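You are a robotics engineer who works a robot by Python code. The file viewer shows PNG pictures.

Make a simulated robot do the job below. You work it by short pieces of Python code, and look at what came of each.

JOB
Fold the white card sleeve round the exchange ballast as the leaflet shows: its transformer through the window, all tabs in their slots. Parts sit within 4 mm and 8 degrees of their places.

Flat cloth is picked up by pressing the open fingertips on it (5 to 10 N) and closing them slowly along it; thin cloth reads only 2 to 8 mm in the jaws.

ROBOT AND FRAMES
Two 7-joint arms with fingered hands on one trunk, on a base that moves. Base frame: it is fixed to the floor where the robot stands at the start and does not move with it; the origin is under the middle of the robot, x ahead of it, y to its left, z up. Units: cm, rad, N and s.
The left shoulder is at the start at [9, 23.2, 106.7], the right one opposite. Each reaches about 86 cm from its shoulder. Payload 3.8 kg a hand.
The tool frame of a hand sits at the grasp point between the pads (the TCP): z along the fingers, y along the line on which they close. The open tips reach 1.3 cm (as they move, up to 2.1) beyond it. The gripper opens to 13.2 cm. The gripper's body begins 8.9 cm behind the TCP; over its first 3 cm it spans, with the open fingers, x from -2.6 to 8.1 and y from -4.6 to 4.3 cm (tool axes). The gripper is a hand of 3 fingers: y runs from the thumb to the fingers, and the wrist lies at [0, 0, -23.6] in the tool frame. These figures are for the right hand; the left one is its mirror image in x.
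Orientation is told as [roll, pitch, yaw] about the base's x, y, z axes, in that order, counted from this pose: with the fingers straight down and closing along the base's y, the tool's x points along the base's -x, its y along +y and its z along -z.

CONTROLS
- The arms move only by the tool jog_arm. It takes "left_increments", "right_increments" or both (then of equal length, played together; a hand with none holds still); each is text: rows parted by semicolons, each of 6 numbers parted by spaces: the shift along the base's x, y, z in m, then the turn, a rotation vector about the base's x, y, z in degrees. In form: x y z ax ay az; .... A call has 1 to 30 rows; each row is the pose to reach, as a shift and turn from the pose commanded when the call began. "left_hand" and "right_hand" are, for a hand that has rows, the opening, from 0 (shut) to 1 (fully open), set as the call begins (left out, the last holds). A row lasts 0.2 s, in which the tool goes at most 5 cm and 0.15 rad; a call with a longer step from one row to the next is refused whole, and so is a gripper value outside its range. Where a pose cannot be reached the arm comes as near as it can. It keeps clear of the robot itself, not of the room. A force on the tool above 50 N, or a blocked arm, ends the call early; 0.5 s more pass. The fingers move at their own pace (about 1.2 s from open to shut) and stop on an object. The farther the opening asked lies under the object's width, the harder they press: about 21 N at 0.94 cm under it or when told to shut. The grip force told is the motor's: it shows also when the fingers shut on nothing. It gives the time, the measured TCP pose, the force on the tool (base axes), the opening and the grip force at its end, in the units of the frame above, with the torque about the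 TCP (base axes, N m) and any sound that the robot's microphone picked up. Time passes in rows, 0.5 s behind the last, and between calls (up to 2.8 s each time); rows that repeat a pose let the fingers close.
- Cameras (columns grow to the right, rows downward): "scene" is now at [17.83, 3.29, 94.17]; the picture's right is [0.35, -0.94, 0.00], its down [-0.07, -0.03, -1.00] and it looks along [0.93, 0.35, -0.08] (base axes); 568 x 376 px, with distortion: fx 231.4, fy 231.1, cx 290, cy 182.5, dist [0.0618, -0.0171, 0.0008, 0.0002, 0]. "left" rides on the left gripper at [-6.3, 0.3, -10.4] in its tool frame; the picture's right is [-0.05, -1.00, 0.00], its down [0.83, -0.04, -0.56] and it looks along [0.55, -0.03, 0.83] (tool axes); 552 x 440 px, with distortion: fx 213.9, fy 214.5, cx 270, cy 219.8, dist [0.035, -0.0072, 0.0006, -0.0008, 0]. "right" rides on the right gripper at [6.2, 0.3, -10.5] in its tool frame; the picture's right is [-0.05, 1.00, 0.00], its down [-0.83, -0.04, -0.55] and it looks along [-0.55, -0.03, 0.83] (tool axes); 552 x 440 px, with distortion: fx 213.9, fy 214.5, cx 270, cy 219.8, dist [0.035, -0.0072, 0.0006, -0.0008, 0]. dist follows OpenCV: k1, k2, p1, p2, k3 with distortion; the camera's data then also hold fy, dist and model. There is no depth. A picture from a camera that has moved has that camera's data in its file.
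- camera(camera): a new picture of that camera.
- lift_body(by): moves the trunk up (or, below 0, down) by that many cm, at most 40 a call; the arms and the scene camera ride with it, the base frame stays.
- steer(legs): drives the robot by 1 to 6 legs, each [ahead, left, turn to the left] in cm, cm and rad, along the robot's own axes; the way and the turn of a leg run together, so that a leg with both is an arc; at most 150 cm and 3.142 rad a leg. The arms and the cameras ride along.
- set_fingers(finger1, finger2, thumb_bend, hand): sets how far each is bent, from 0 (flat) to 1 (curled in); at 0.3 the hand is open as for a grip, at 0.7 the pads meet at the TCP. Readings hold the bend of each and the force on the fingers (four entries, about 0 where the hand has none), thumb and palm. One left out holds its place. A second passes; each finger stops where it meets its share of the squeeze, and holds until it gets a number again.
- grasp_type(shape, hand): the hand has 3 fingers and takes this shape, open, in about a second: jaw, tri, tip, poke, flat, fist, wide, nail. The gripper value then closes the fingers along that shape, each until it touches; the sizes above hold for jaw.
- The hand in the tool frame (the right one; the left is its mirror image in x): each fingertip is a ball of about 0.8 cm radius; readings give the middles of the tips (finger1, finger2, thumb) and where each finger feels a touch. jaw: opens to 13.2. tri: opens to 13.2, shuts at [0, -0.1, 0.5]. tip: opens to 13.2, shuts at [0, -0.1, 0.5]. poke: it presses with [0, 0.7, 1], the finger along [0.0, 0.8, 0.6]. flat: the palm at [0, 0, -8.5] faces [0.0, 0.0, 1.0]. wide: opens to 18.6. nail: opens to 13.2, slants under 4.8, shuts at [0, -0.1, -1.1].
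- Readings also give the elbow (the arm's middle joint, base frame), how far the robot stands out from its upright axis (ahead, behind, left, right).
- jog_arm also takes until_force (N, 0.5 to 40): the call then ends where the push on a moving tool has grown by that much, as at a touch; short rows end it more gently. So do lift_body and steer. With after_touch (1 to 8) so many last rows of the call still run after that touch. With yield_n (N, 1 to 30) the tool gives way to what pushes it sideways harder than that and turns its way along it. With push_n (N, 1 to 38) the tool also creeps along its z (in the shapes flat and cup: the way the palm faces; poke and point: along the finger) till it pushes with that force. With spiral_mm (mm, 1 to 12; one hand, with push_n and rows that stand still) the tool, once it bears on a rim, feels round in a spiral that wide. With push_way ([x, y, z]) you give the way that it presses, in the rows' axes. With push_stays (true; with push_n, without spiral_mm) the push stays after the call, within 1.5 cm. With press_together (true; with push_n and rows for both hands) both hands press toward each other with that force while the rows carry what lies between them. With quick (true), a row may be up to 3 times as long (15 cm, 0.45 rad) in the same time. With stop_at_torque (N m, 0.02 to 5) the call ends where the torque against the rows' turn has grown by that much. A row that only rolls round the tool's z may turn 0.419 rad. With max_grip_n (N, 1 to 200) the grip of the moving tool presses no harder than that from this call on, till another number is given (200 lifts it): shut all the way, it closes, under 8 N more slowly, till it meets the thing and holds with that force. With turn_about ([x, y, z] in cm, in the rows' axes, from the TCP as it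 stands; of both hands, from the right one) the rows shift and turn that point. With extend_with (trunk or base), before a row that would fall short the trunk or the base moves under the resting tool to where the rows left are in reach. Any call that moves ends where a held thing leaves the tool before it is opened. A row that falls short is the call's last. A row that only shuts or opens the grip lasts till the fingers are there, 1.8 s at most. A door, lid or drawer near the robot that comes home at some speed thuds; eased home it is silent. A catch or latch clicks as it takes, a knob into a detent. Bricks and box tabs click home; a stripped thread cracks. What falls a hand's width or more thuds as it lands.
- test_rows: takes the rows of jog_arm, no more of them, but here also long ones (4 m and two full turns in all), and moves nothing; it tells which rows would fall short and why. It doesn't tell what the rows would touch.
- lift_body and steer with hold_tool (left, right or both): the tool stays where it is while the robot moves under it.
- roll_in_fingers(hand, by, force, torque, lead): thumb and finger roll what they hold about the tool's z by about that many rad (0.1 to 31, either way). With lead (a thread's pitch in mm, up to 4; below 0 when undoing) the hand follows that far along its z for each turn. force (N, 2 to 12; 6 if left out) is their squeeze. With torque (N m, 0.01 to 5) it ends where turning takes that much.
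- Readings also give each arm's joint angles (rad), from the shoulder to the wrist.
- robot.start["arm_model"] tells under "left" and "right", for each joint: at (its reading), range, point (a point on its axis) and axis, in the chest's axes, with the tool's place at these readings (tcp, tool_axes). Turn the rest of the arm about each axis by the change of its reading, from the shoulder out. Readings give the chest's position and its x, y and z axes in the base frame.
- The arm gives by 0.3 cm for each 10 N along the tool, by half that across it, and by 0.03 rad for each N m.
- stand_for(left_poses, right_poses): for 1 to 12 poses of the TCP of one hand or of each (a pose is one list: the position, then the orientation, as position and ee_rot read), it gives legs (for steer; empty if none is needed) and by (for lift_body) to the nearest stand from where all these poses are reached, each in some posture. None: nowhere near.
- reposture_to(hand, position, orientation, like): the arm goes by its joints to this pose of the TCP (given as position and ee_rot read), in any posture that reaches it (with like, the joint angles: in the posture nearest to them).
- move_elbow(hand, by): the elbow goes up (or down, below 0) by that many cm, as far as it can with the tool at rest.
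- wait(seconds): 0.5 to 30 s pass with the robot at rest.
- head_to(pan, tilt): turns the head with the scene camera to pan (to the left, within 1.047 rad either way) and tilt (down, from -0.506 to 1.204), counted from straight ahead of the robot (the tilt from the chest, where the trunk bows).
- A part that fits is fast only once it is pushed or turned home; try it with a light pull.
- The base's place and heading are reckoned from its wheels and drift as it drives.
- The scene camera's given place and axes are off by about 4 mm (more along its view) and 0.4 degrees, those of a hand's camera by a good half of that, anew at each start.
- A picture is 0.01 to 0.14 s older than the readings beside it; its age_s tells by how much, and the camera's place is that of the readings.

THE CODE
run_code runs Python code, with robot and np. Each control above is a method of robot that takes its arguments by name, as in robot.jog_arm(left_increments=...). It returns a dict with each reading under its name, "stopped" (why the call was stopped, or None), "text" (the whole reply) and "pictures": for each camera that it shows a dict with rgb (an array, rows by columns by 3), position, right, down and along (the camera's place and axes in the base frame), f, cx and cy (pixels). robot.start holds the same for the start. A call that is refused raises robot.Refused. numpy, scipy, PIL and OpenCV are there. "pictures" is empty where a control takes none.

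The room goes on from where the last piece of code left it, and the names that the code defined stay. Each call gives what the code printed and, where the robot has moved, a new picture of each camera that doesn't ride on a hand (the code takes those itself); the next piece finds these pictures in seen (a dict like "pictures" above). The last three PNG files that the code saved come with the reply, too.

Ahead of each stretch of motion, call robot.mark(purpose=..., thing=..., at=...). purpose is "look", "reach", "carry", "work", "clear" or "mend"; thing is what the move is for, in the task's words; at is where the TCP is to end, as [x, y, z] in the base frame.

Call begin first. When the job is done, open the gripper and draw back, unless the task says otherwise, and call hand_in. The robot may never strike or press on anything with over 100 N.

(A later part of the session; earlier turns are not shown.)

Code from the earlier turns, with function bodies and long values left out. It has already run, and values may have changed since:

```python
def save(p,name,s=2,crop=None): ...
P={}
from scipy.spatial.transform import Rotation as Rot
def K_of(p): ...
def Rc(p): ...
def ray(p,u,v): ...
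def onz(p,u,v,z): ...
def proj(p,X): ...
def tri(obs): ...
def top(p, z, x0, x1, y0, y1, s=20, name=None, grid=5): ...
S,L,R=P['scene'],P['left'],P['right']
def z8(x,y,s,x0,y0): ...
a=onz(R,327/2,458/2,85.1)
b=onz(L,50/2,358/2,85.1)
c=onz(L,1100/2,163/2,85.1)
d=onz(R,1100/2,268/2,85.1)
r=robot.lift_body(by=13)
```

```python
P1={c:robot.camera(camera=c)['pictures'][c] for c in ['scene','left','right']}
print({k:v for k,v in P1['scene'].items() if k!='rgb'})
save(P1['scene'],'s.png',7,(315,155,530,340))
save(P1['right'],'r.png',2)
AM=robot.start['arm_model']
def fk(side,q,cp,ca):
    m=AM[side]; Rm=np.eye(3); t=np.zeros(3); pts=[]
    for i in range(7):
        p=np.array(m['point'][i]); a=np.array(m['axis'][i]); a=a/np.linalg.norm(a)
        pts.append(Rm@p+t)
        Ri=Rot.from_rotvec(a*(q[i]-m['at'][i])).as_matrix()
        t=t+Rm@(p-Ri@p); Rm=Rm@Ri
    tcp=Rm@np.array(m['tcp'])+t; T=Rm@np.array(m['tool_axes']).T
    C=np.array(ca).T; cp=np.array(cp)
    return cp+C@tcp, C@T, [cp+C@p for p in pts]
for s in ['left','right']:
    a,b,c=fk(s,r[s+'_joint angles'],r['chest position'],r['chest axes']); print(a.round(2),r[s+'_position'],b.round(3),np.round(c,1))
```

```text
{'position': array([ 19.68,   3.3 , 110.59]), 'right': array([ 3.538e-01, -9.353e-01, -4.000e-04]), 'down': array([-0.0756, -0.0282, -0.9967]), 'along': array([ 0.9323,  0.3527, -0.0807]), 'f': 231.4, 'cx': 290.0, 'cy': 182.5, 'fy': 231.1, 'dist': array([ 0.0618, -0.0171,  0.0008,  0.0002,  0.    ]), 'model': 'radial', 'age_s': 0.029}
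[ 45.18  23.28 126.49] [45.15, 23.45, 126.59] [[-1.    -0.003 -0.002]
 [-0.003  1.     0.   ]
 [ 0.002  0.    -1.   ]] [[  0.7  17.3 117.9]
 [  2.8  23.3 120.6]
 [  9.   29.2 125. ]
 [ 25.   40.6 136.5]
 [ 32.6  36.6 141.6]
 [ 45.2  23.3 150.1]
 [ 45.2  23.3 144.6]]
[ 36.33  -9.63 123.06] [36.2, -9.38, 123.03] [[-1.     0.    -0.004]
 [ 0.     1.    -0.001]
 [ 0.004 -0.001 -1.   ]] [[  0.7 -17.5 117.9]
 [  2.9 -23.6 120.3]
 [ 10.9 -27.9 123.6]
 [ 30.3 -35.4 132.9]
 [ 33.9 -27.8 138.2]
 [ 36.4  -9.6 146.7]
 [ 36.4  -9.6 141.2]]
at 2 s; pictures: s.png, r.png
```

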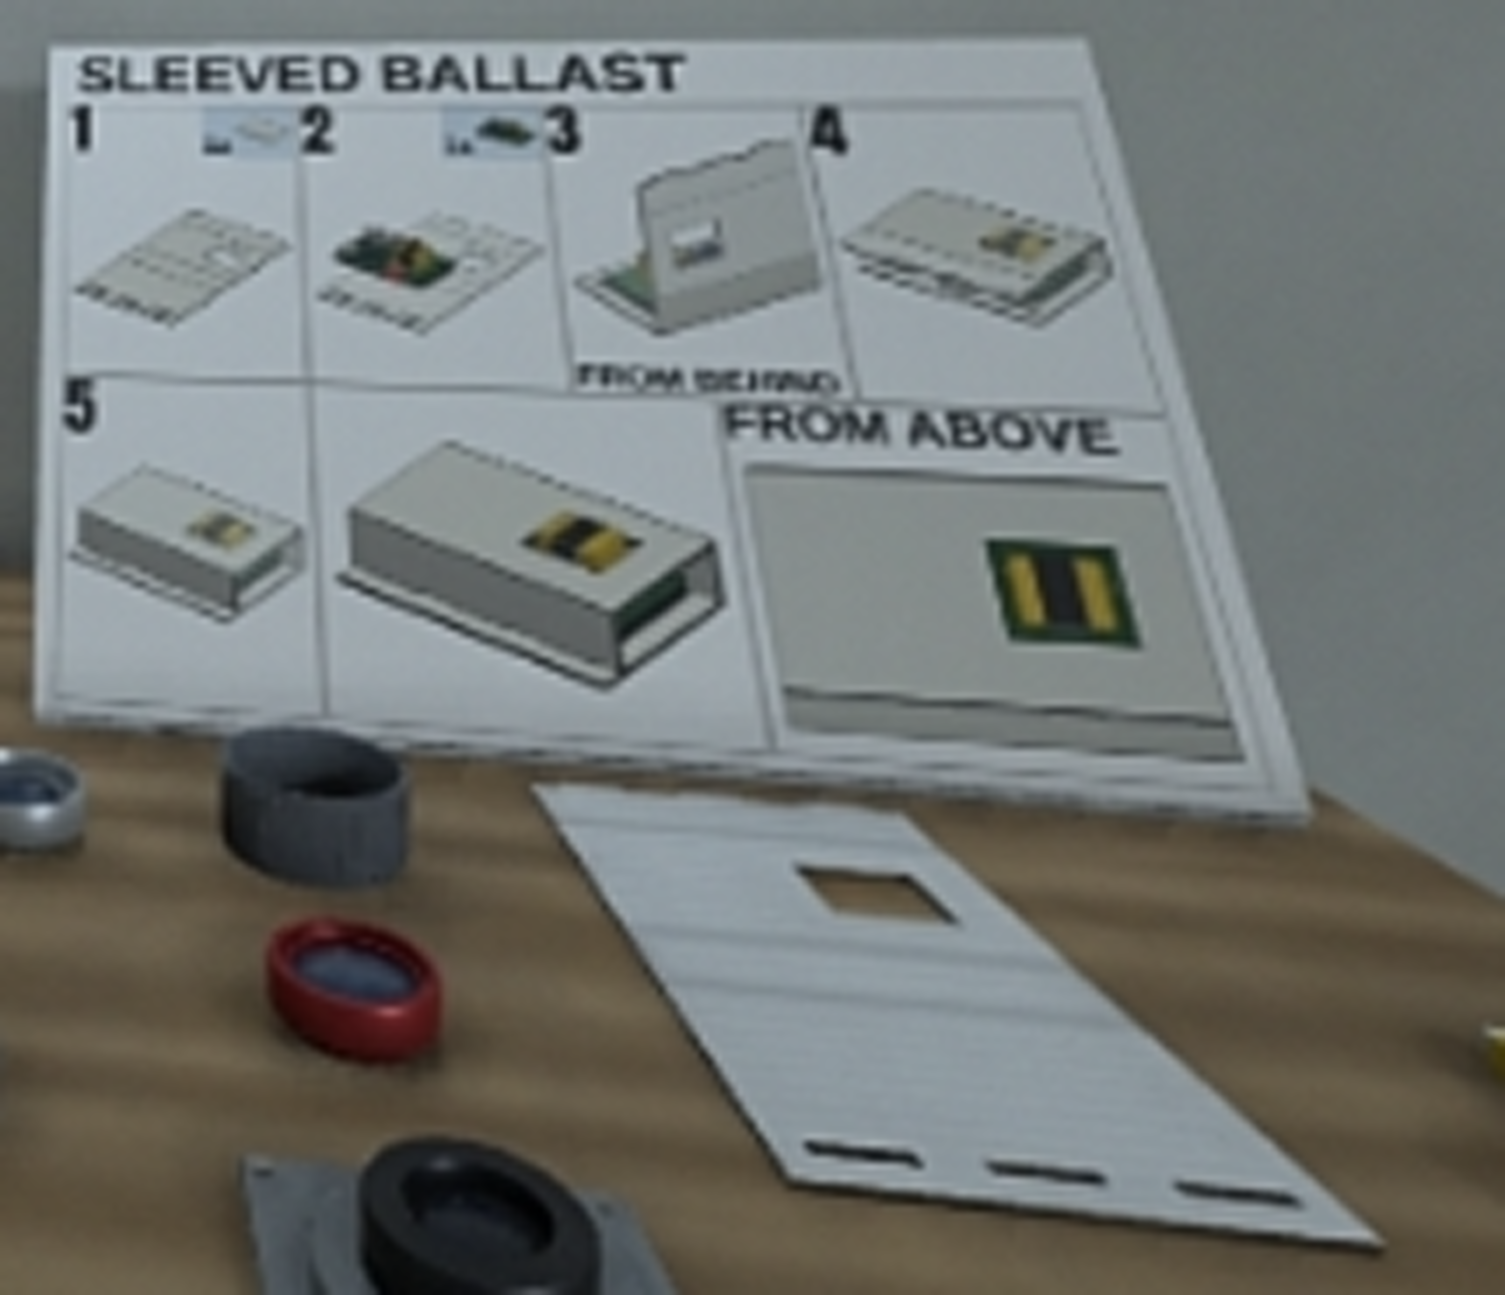

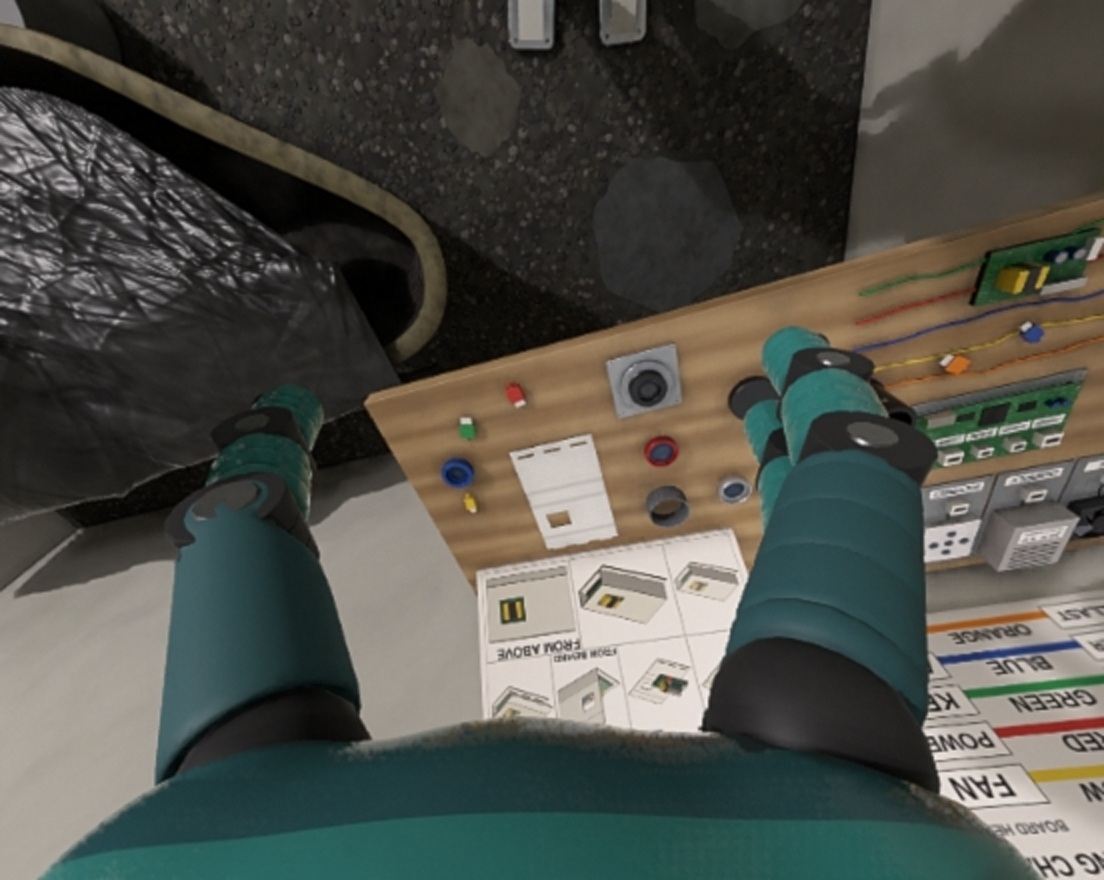

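```python
save(P1['scene'],'s.png',12,(55,290,175,360))
save(P1['left'],'l.png',12,(130,70,230,135))
save(P['scene'],'s0.png',12,(65,190,185,240))
```

```text
at 2 s; pictures: s.png, l.png, s0.png
```

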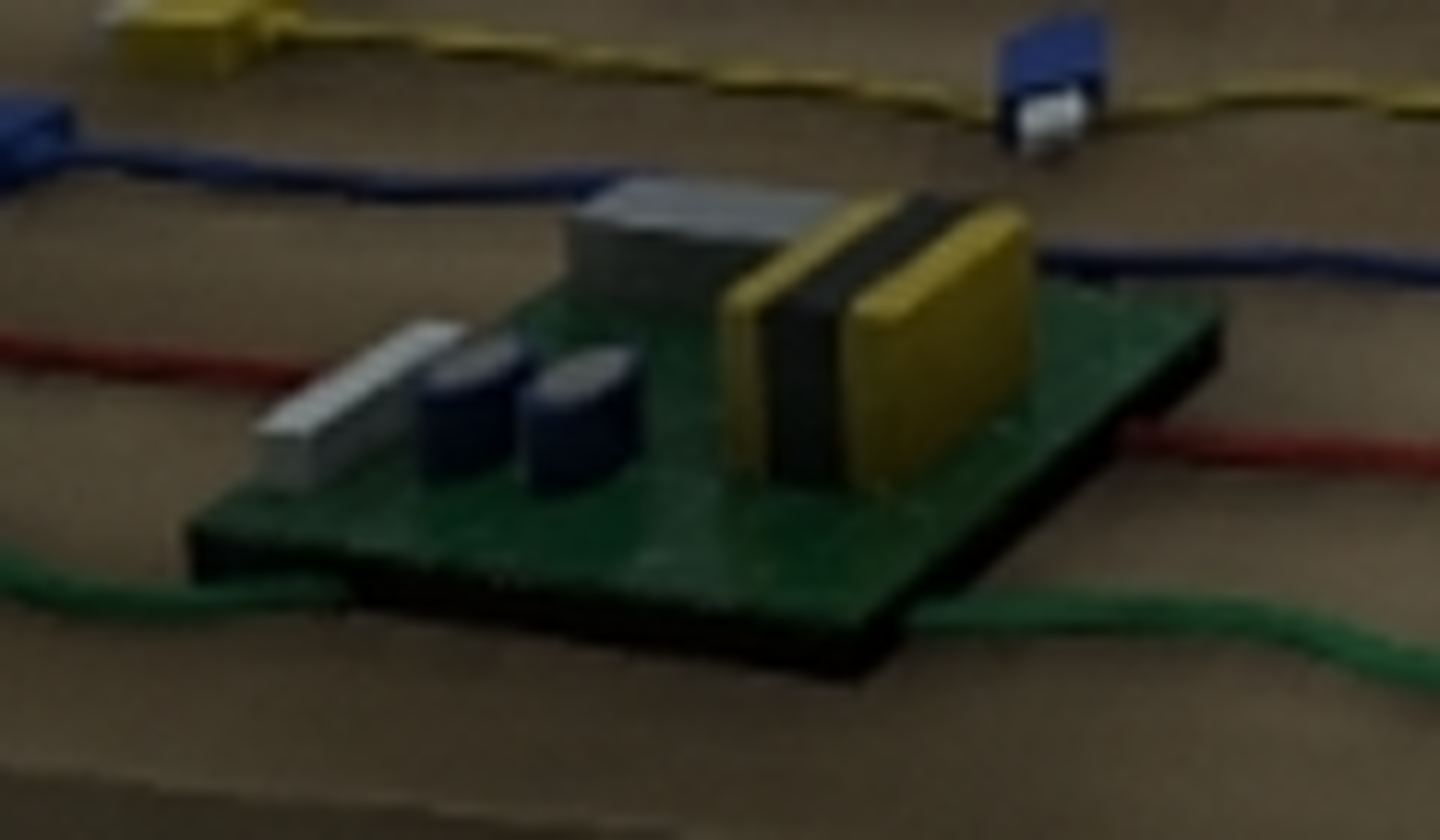

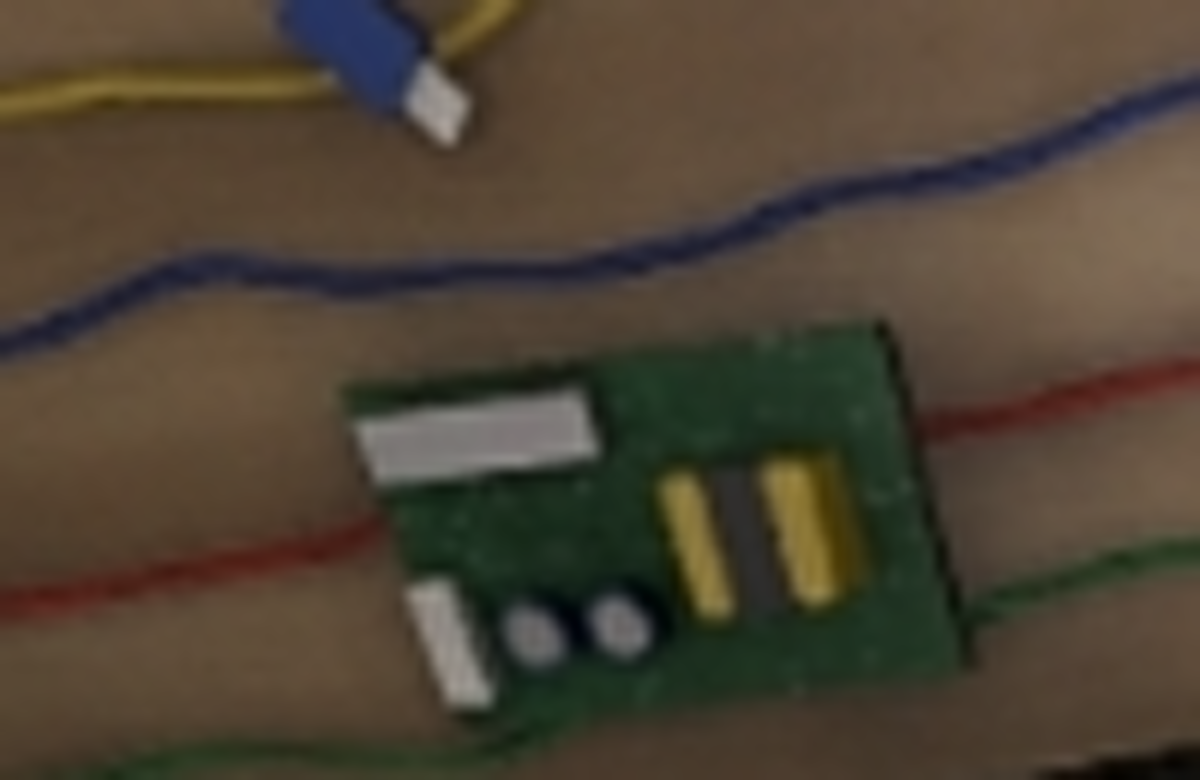

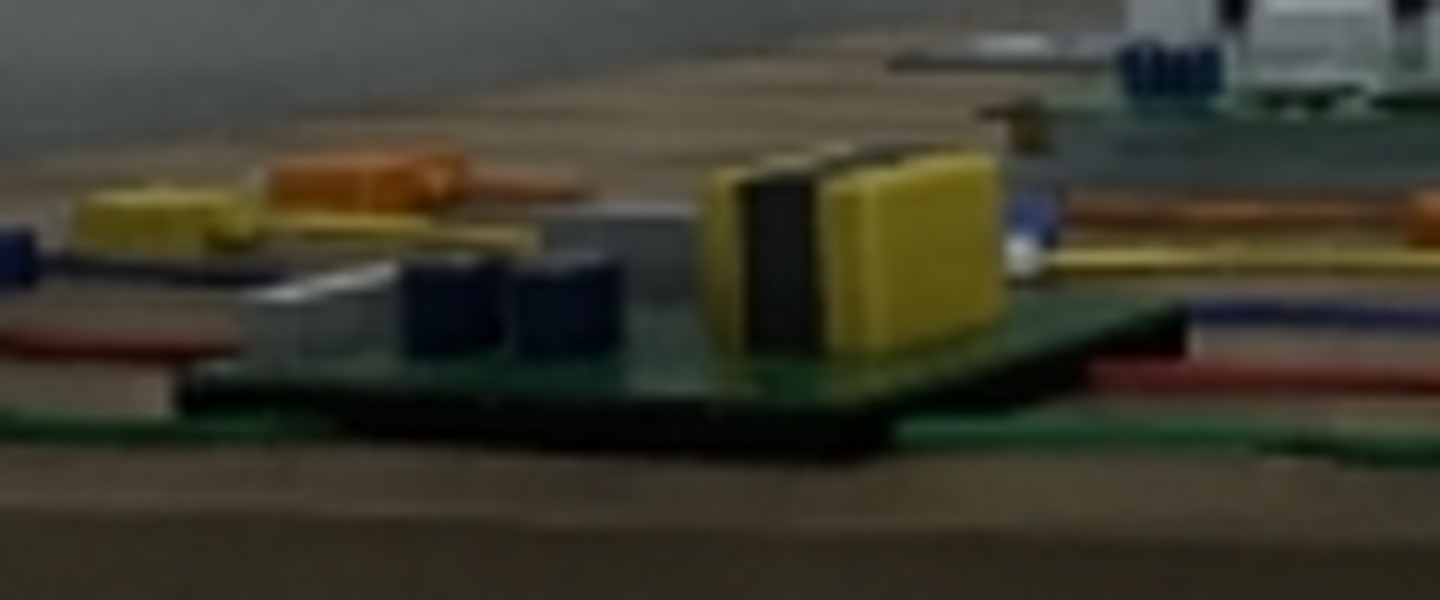

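```python
S1,L1,R1=P1['scene'],P1['left'],P1['right']
a=lambda x,y:(S1,*z8(x,y,12,55,290)); b=lambda x,y:(L1,*z8(x,y,12,130,70)); c=lambda x,y:(S,*z8(x,y,12,65,190)); d=lambda x,y:(L,*z8(x,y,8,90,70))
pts={'FR':[a(862,622),b(958,668),c(850,405),d(820,550)],
'BR':[a(1222,298),b(875,320),c(1183,303),d(733,257)],
'FL':[a(188,520),c(178,372),d(392,598)],
'BL':[b(338,385),d(262,315),a(600,262)],
'FRb':[a(862,680),c(850,460),d(833,549)],
'tFR':[a(890,305),b(835,603),c(870,180),d(690,505)],
'tBR':[a(1025,205),b(800,455),c(995,155),d(660,378)],
'tFL':[a(722,295),b(700,620),c(705,175),d(585,515)],
'tBL':[a(880,190),b(658,475),d(535,392)],
'hsFL':[a(568,218),b(378,487),d(295,402)],
'cap':[a(582,370),b(620,627),d(517,517)],
}
for k,v in pts.items():
    X,e=tri(v); print(k,X.round(2),e)
```

```text
FR [41.43 36.42 85.58] [0.2, 0.28, 0.19, 0.11]
BR [46.82 37.25 85.7 ] [0.16, 0.2, 0.15, 0.08]
FL [39.88 45.64 85.65] [0.06, 0.08, 0.13]
BL [45.1  46.81 85.41] [0.06, 0.03, 0.08]
FRb [41.38 36.24 84.94] [0.12, 0.11, 0.22]
tFR [42.82 37.87 88.11] [0.19, 0.21, 0.25, 0.22]
tBR [44.93 38.2  88.02] [0.07, 0.11, 0.1, 0.04]
tFL [42.41 40.14 88.06] [0.15, 0.28, 0.2, 0.08]
tBL [44.54 40.55 88.07] [0.22, 0.18, 0.04]
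hsFL [43.89 45.67 87.05] [0.25, 0.19, 0.07]
cap [41.94 42.02 87.01] [0.17, 0.18, 0.01]
at 2 s; pictures: none, as the robot has not moved
```

```python
from scipy.spatial.transform import Slerp
R0=np.diag([-1.,1,-1])
ST={'r':r}
def pose(side,rr=None):
    rr=rr or ST['r']; return np.array(rr[side+'_position'],float), Rot.from_euler('xyz',rr[side+'_ee_rot']).as_matrix()@R0
def Rz(d): return Rot.from_euler('z',d,degrees=True).as_matrix()
def Rax(a,d): a=np.array(a,float); return Rot.from_rotvec(a/np.linalg.norm(a)*np.radians(d)).as_matrix()
def eul(Rm): return Rot.from_matrix(Rm@R0.T).as_euler('xyz')
def path(p0,Ra,wps,step=3.0,rstep=0.12,n=None,ease=True):
    # wps: list of (p,R); returns poses along polyline
    Ps=[np.array(p0,float)]+[np.array(w[0],float) for w in wps]; Rs=[Ra]+[w[1] for w in wps]
    cost=[max(np.linalg.norm(Ps[i+1]-Ps[i])/step,Rot.from_matrix(Rs[i+1]@Rs[i].T).magnitude()/rstep,1e-3) for i in range(len(wps))]
    T=np.concatenate([[0],np.cumsum(cost)])
    if n is None: n=int(np.ceil(T[-1]))+(2 if ease else 0)
    if ease and n>=5:
        w=np.ones(n); w[0]=w[-1]=.35; w[1]=w[-2]=.75
    else: w=np.ones(n)
    ts=np.cumsum(w)/w.sum()*T[-1]; ts[-1]=T[-1]
    sl=Slerp(T,Rot.from_matrix(np.array(Rs)))
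    return [(np.array([np.interp(t,T,[p[k] for p in Ps]) for k in range(3)]),sl(t).as_matrix()) for t in ts]
def rows(p0,Ra,ps):
    return '; '.join(' '.join('%.5f'%v for v in list((p-p0)/100)+list(np.degrees(Rot.from_matrix(Rm@Ra.T).as_rotvec()))) for p,Rm in ps)
def show(rr,sides=('left','right')):
    print('stopped:',rr['stopped'],'t',rr.get('clock'))
    for s in sides:
        print(s,rr[s+'_position'],rr[s+'_ee_rot'],'F',rr[s+'_force'],'M',rr[s+'_moment'],'gap',rr[s+'_finger_gap'],'grip',rr[s+'_grip_force'],'\n   tips',rr[s+'_fingertips'],'ff',rr[s+'_finger forces'],'q',rr[s+'_joint angles'])
    known=set(robot.start.keys())
    for k in rr:
        if k not in known: print('  ',k,':',rr[k])
def go(side,wps,hand=None,test=False,step=3.0,rstep=0.12,n=None,ease=True,**kw):
    p0,Ra=pose(side); ps=path(p0,Ra,wps,step,rstep,n,ease); a={side+'_increments':rows(p0,Ra,ps)}
    if test: print(len(ps),robot.test_rows(**a)['text']); return
    if hand is not None: a[side+'_hand']=hand
    rr=robot.jog_arm(**a,**kw); ST['r']=rr; show(rr,(side,)); return rr
def cam(c): return robot.camera(camera=c)['pictures'][c]
RL=Rz(-80.4)@R0
go('left',[([43.65,39.2,94],RL),([43.65,39.2,87.6],RL)],test=True)
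robot.mark(purpose="reach",thing="exchange ballast",at=[43.65,39.2,87.7])
rr=go('left',[([43.9,37.5,101],Rz(-70)@R0),([43.65,39.2,93],RL)],hand=0.34,step=3.5)
print(rr['text'])
L2=cam('left'); save(L2,'l.png',2.5)
```

```text
17 every row is in reach
left fingertips at the last pose, as now bent (base frame): [[50.8, 39.2, 87.3], [50.4, 41.5, 87.3], [35.9, 37.9, 87.4]]
stopped: None t 5.5
left [43.2, 39.16, 93.25] [0.0, 0.004, -1.406] F [-0.7, 0.3, -0.6] M [-0.01, 0.01, -0.01] gap 4.38 grip 0.0 
   tips [[-1.18, 2.91, 0.5], [1.24, 3.02, 0.5], [-0.01, -3.12, 0.42]] ff [0.0, 0.1, 0.0, 0.0, 0.0, 0.0] q [1.436, 1.508, -1.464, 1.782, -1.44, 1.295, -2.41]
   left joints allow a turn about the tool's z of : [0.524, -5.411]
clock: 5.5
left_position: [43.2, 39.16, 93.25]
left_ee_rot: [0.0, 0.004, -1.406]
left_force: [-0.7, 0.3, -0.6]
left_moment: [-0.01, 0.01, -0.01]
left_finger_gap: 4.38
left_grip_force: 0.0
left_shape: jaw
left_bend: [0.57, 0.57, 0.57]
left_finger forces: [0.0, 0.1, 0.0, 0.0, 0.0, 0.0]
left_fingertips: [[-1.18, 2.91, 0.5], [1.24, 3.02, 0.5], [-0.01, -3.12, 0.42]]
left_joint angles: [1.436, 1.508, -1.464, 1.782, -1.44, 1.295, -2.41]
left_elbow: [17.53, 52.03, 124.56]
right_position: [35.87, -9.61, 123.32]
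right_ee_rot: [0.0, -0.003, -0.001]
right_force: [0.0, 1.3, 0.2]
right_moment: [0.03, -0.04, -0.04]
right_finger_gap: 13.19
right_grip_force: 0.1
right_shape: jaw
right_bend: [0.3, 0.3, 0.3]
right_finger forces: [0.0, 0.1, 0.1, 0.0, 0.1, 0.0]
right_fingertips: [[1.22, 7.34, 0.52], [-1.16, 7.33, 0.6], [-0.06, -7.48, 0.44]]
right_joint angles: [1.944, 0.895, -0.908, 1.726, 2.053, -2.005, -0.133]
right_elbow: [30.02, -35.75, 133.04]
left joints allow a turn about the tool's z of: [0.524, -5.411]
trunk travel left (down, up): [-48.0, 0.2]
robot x, y, heading: [0.29, -0.03, -0.005]
stands out: [50.0, 28.0, 59.5, 42.5]
chest position: [-1.67, -0.01, 118.33]
chest axes: [[0.9918, 0.0, -0.1278], [0.0, 1.0, 0.0], [0.1278, 0.0, 0.9918]]
head pan, tilt: [0.361, 0.079]
at 6 s; pictures: scene, l.png
```

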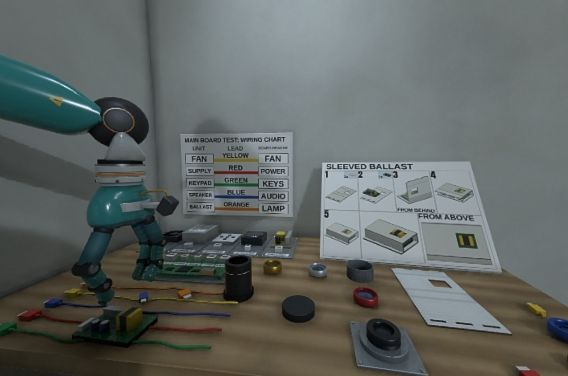

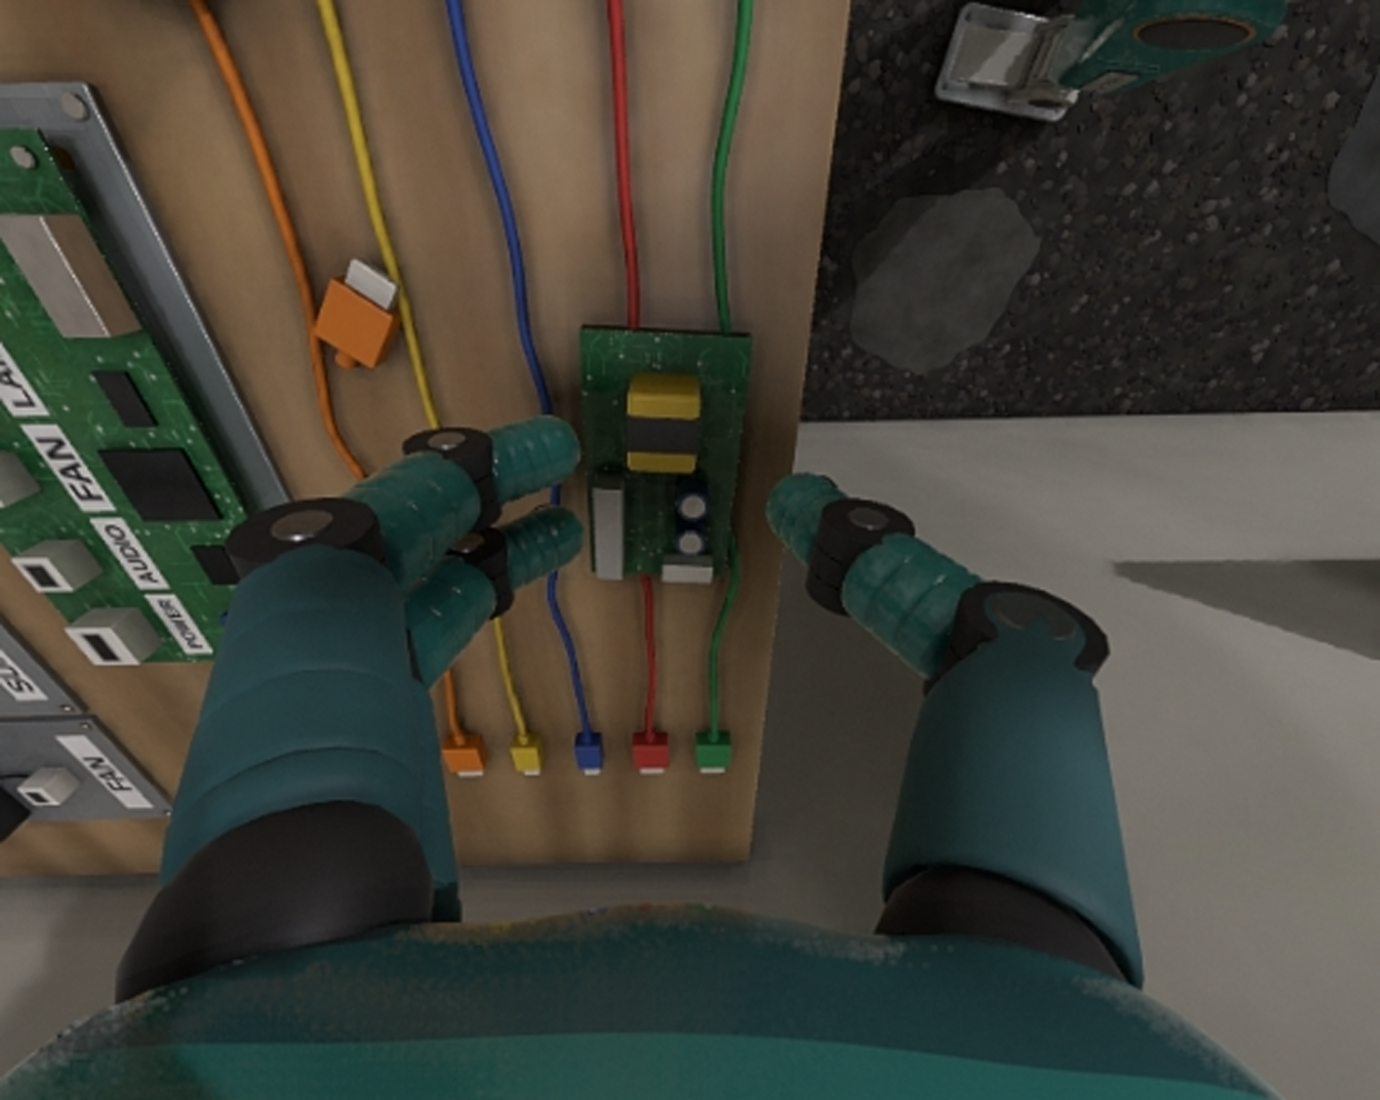

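```python
S2=seen['scene']
save(S2,'s.png',7,(50,130,200,355))
top(L2,88.05,39,48,34,48,70,'l.png',grid=1)
top(L2,85.6,38,49,34,49,70,'l2.png',grid=1);print(L2['position'])
```

```text
[ 44.55  33.09 103.5 ]
at 6 s; pictures: s.png, l.png, l2.png
```

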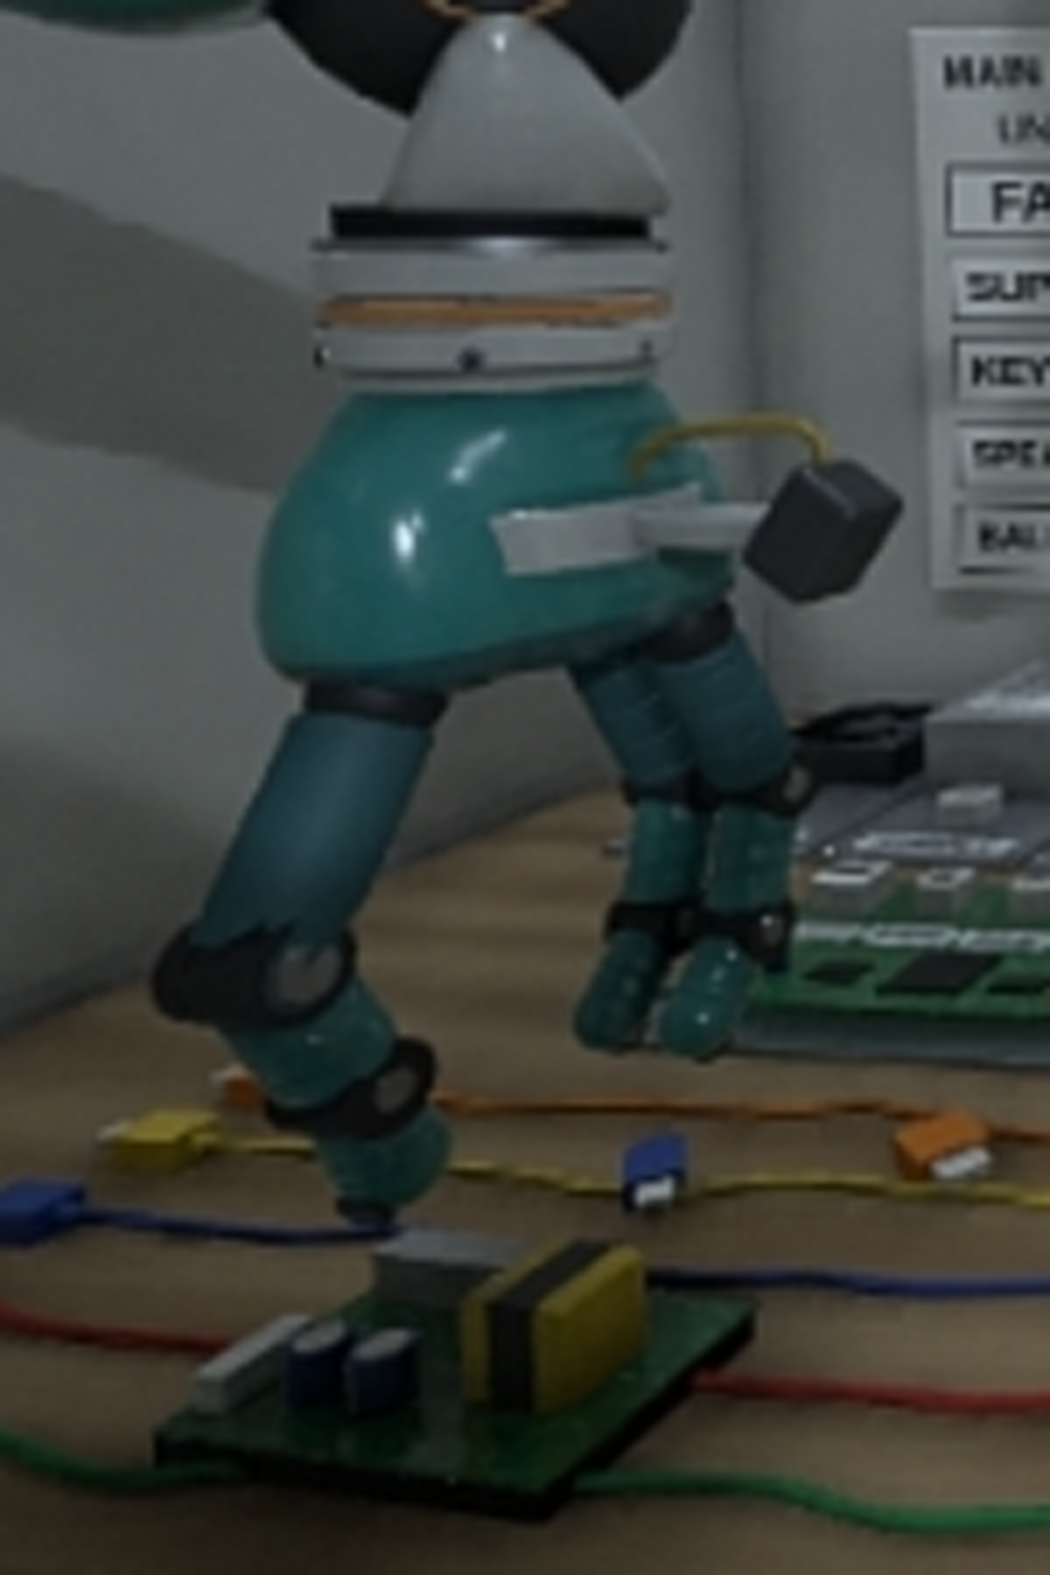

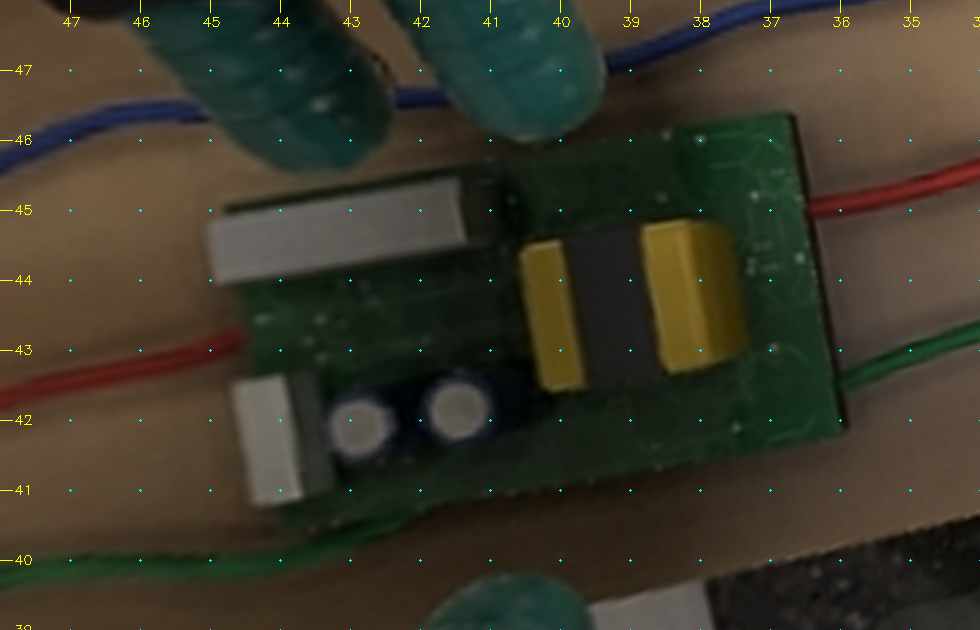

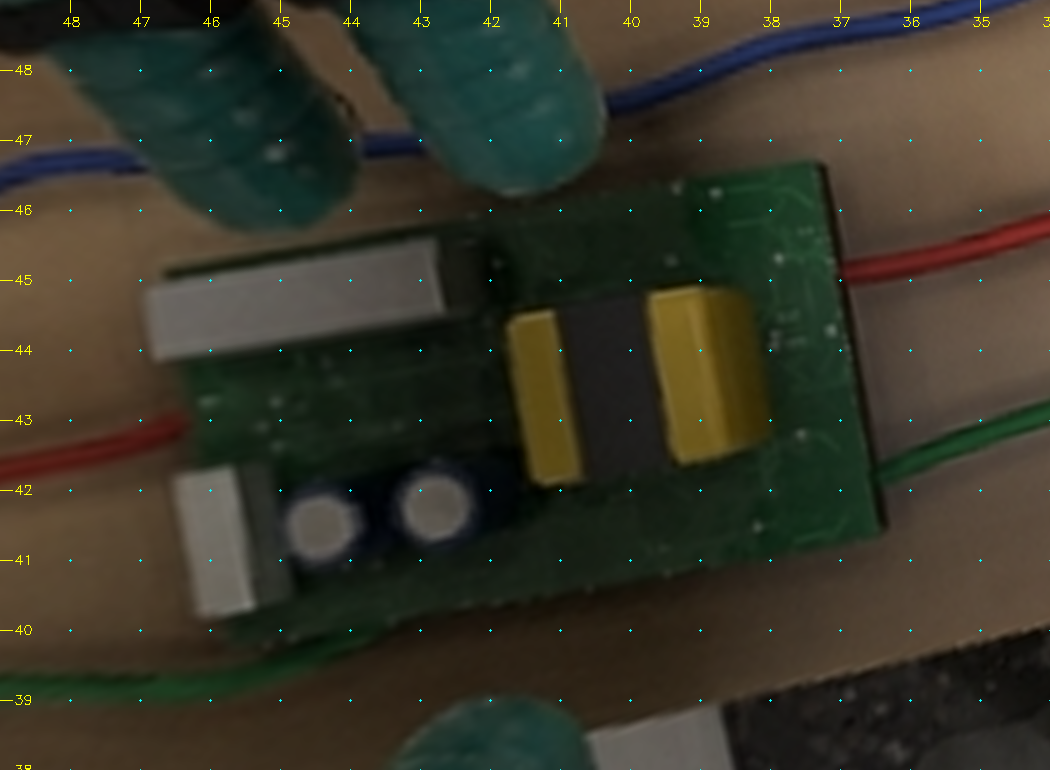

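```python
RL=Rz(-80.2)@R0
rr=go('left',[([43.65,39.2,90.5],RL),([43.67,39.2,87.6],RL)],step=1.6)
p,_=pose('left')
if np.linalg.norm(p-[43.65,39.2,87.6])<0.3 and not rr['stopped']:
    rr=robot.jog_arm(left_increments='0 0 0 0 0 0',left_hand=0.0,max_grip_n=12); ST['r']=rr; show(rr,('left',))
L3=cam('left'); save(L3,'l.png',2.5)
```

```text
stopped: None t 7.1
left [43.84, 39.1, 87.66] [0.0, -0.006, -1.396] F [0.0, -0.3, -0.2] M [0.0, -0.01, 0.0] gap 4.38 grip 0.0 
   tips [[-1.18, 2.91, 0.5], [1.24, 3.02, 0.5], [-0.01, -3.12, 0.42]] ff [0.0, 0.1, 0.0, 0.0, 0.0, 0.0] q [1.339, 1.438, -1.489, 1.73, -1.499, 1.183, -2.402]
   left joints allow a turn about the tool's z of : [0.524, -5.411]
stopped: None t 8.9
left [43.84, 39.12, 87.64] [0.0, -0.006, -1.396] F [1.2, 0.4, 0.5] M [-0.01, 0.07, 0.01] gap 1.81 grip 11.9 
   tips [[-1.18, 1.68, 0.5], [1.1, 1.75, 0.55], [-0.01, -1.72, 0.39]] ff [5.4, 5.4, 0.0, 0.0, 10.8, 0.0] q [1.339, 1.438, -1.489, 1.73, -1.499, 1.182, -2.402]
   left_mean force : [0.06, 0.06, -0.09]
   left_touch : [[-0.97, 1.04, 0.5], [1.12, 1.05, 0.5], [-0.05, -1.14, 0.4]]
   right_mean force : [-0.08, 0.02, 0.01]
   left joints allow a turn about the tool's z of : [0.524, -5.411]
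at 9 s; pictures: scene, l.png
```

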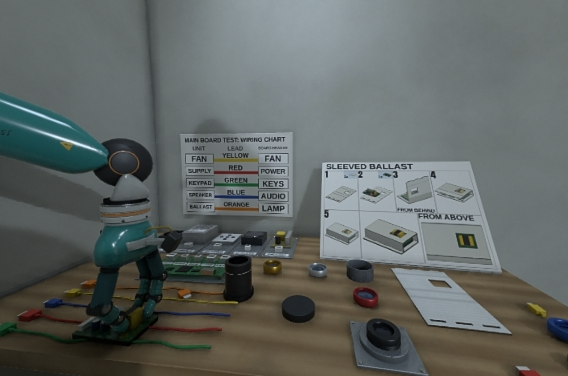

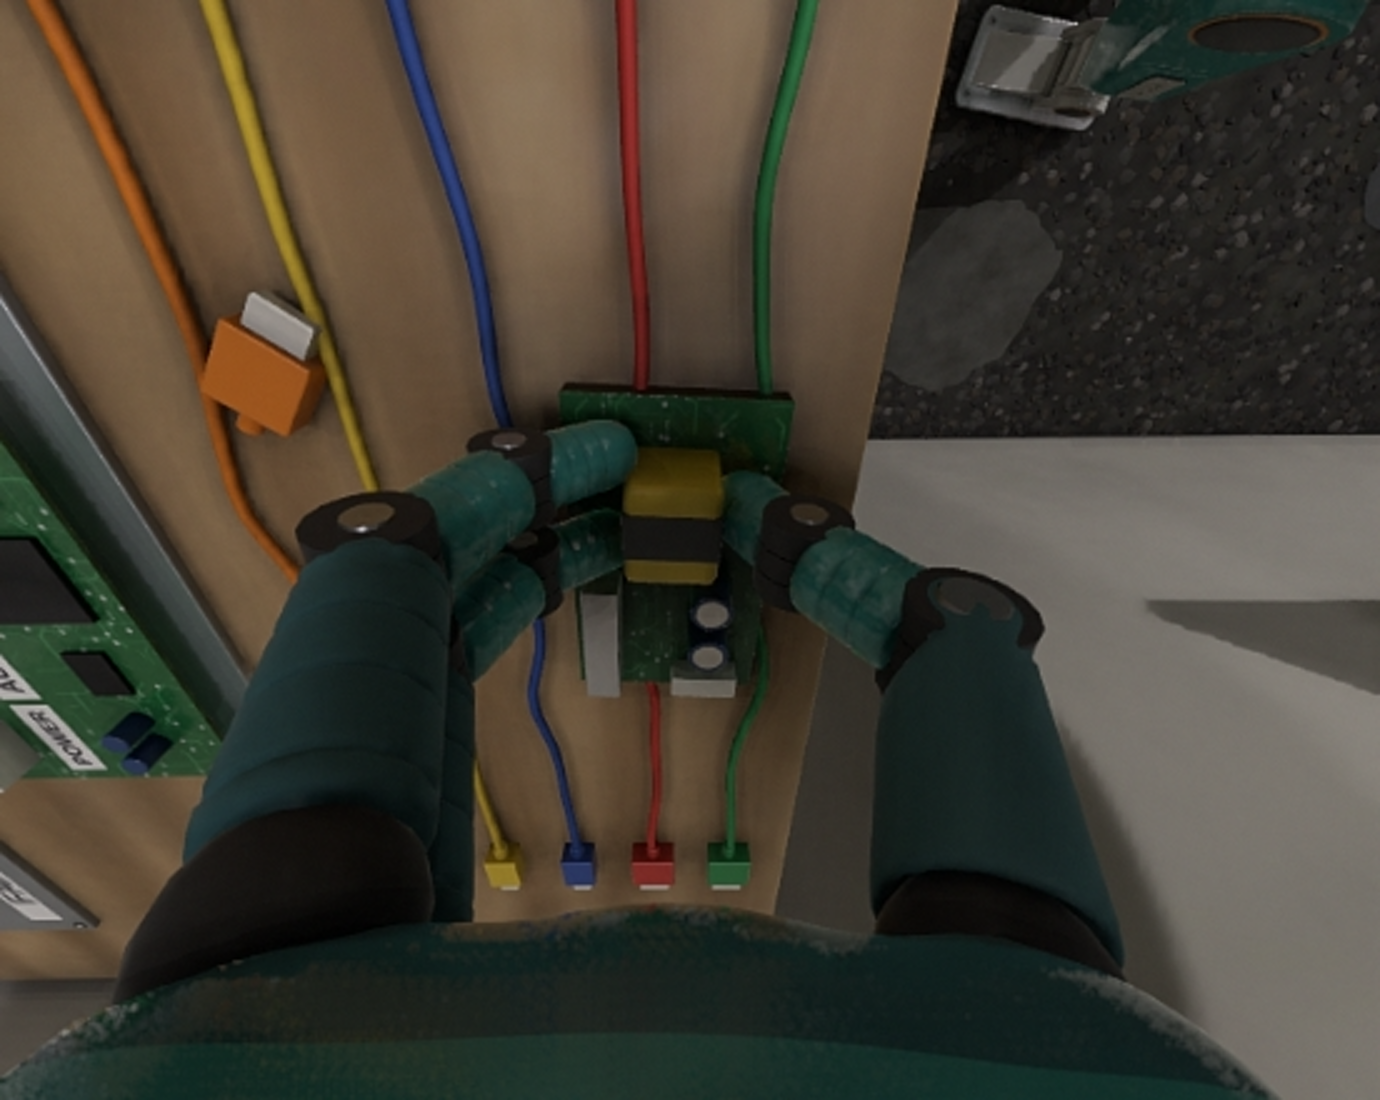

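```python
robot.mark(purpose="carry",thing="exchange ballast",at=[67.3,-11,88])
p,Ra=pose('left')
rr=go('left',[(p+[0,0,5],Ra),([42.5,33,99],Rz(-85)@R0),([41,16,100],Rz(-90)@R0)],step=3.0)
L4=cam('left'); save(L4,'l.png',2)
print(rr['text'])
```

```text
stopped: None t 12.0
left [40.86, 16.04, 99.84] [0.001, -0.004, -1.57] F [-0.2, 0.4, -1.4] M [-0.06, 0.01, 0.01] gap 1.62 grip 12.2 
   tips [[-1.1, 1.68, 0.58], [1.22, 1.68, 0.6], [-0.01, -1.72, 0.39]] ff [5.6, 5.4, 0.1, 0.0, 11.3, 0.0] q [1.696, 1.105, -1.396, 1.974, -1.395, 1.45, -1.927]
   left_touch : [[-1.02, 1.1, 0.54], [1.15, 1.08, 0.59], [0.02, -1.02, 0.43]]
   left joints allow a turn about the tool's z of : [1.047, -5.411]
clock: 12.0
left_position: [40.86, 16.04, 99.84]
left_ee_rot: [0.001, -0.004, -1.57]
left_force: [-0.2, 0.4, -1.4]
left_moment: [-0.06, 0.01, 0.01]
left_finger_gap: 1.62
left_grip_force: 12.2
left_shape: jaw
left_bend: [0.65, 0.65, 0.65]
left_finger forces: [5.6, 5.4, 0.1, 0.0, 11.3, 0.0]
left_fingertips: [[-1.1, 1.68, 0.58], [1.22, 1.68, 0.6], [-0.01, -1.72, 0.39]]
left_touch: [[-1.02, 1.1, 0.54], [1.15, 1.08, 0.59], [0.02, -1.02, 0.43]]
left_joint angles: [1.696, 1.105, -1.396, 1.974, -1.395, 1.45, -1.927]
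left_elbow: [27.7, 42.82, 126.52]
right_position: [35.88, -9.6, 123.31]
right_ee_rot: [0.0, -0.001, -0.001]
right_force: [1.0, 0.1, 0.2]
right_moment: [0.01, -0.02, -0.05]
right_finger_gap: 13.19
right_grip_force: 0.0
right_shape: jaw
right_bend: [0.3, 0.3, 0.3]
right_finger forces: [0.1, 0.1, 0.1, 0.0, 0.0, 0.1]
right_fingertips: [[1.22, 7.34, 0.52], [-1.16, 7.33, 0.6], [-0.06, -7.48, 0.44]]
right_joint angles: [1.944, 0.895, -0.908, 1.726, 2.053, -2.005, -0.133]
right_elbow: [30.02, -35.75, 133.04]
left joints allow a turn about the tool's z of: [1.047, -5.411]
trunk travel left (down, up): [-48.0, 0.2]
robot x, y, heading: [0.29, -0.03, -0.005]
stands out: [46.6, 28.0, 49.7, 42.5]
chest position: [-1.67, 0.0, 118.34]
chest axes: [[0.9918, 0.0, -0.1275], [0.0, 1.0, -0.0001], [0.1275, 0.0001, 0.9918]]
head pan, tilt: [0.361, 0.079]
at 12 s; pictures: scene, l.png
```

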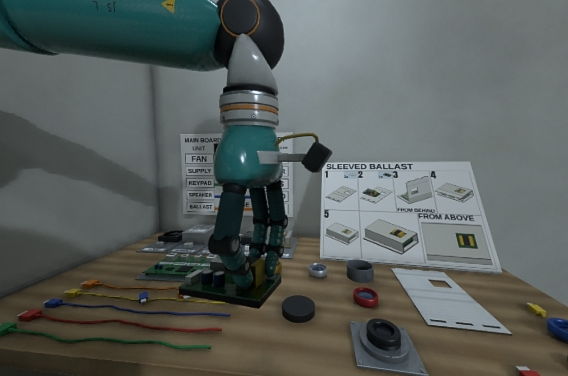

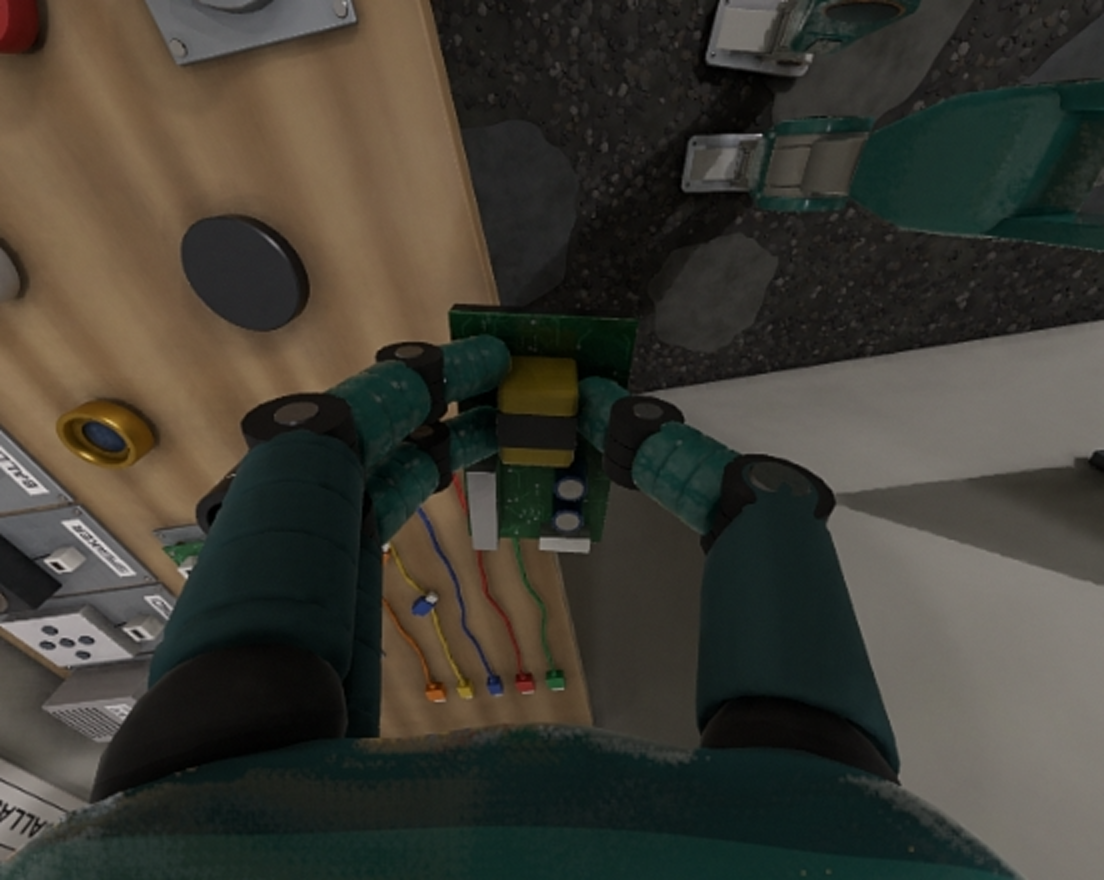

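```python
S4=seen['scene']
rr=robot.steer(legs=[[24.0,-16.7,0.228]]); ST['r']=rr; print(rr['text'])
if not rr['stopped']:
    robot.mark(purpose="look",thing="white card sleeve",at=list(rr['left_position']))
    rr=robot.head_to(pan=-0.12,tilt=0.62); ST['r']=rr
P5={c:cam(c) for c in ['scene','left','right']}
print({k:v for k,v in P5['scene'].items() if k!='rgb'})
save(P5['scene'],'s.png',3); save(P5['right'],'r.png',2); save(P5['left'],'l.png',2)
```

```text
clock: 14.7
left_position: [61.68, 11.06, 99.7]
left_ee_rot: [-0.001, 0.003, -1.354]
left_force: [0.9, 0.4, -1.7]
left_moment: [0.04, 0.02, 0.01]
left_finger_gap: 1.65
left_grip_force: 12.2
left_shape: jaw
left_bend: [0.65, 0.65, 0.65]
left_finger forces: [5.3, 5.6, 0.0, 0.0, 11.0, 0.0]
left_fingertips: [[-1.23, 1.65, 0.45], [1.24, 1.56, 0.47], [0.0, -1.8, 0.32]]
left_touch: [[-0.98, 1.04, 0.47], [1.12, 1.02, 0.47], [0.0, -1.07, 0.34]]
left_joint angles: [1.698, 1.101, -1.398, 1.97, -1.396, 1.456, -1.925]
left_elbow: [43.26, 34.37, 126.53]
right_position: [62.38, -15.09, 123.23]
right_ee_rot: [-0.001, -0.003, 0.216]
right_force: [-0.8, -0.1, -0.4]
right_moment: [-0.01, 0.03, -0.01]
right_finger_gap: 13.19
right_grip_force: 0.1
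right_shape: jaw
right_bend: [0.3, 0.3, 0.3]
right_finger forces: [0.0, 0.1, 0.0, 0.1, 0.0, 0.1]
right_fingertips: [[1.22, 7.34, 0.52], [-1.16, 7.33, 0.6], [-0.06, -7.48, 0.44]]
right_joint angles: [1.944, 0.895, -0.908, 1.726, 2.053, -2.005, -0.133]
right_elbow: [61.9, -41.53, 133.13]
trunk travel left (down, up): [-48.0, 0.1]
robot x, y, heading: [25.38, -13.54, 0.217]
stands out: [46.6, 28.0, 49.6, 42.5]
chest position: [23.5, -13.91, 118.35]
chest axes: [[0.9684, 0.2144, -0.1272], [-0.2161, 0.9764, -0.0002], [0.1241, 0.0277, 0.9919]]
head pan, tilt: [0.361, 0.079]
{'position': array([ 44.61, -10.27, 105.76]), 'right': array([ 0.0961, -0.9954,  0.    ]), 'down': array([-0.5767, -0.0557, -0.815 ]), 'along': array([ 0.8113,  0.0783, -0.5794]), 'f': 231.4, 'cx': 290.0, 'cy': 182.5, 'fy': 231.1, 'dist': array([ 0.0618, -0.0171,  0.0008,  0.0002,  0.    ]), 'model': 'radial', 'age_s': 0.048}
at 16 s; pictures: scene, s.png, r.png, l.png
```

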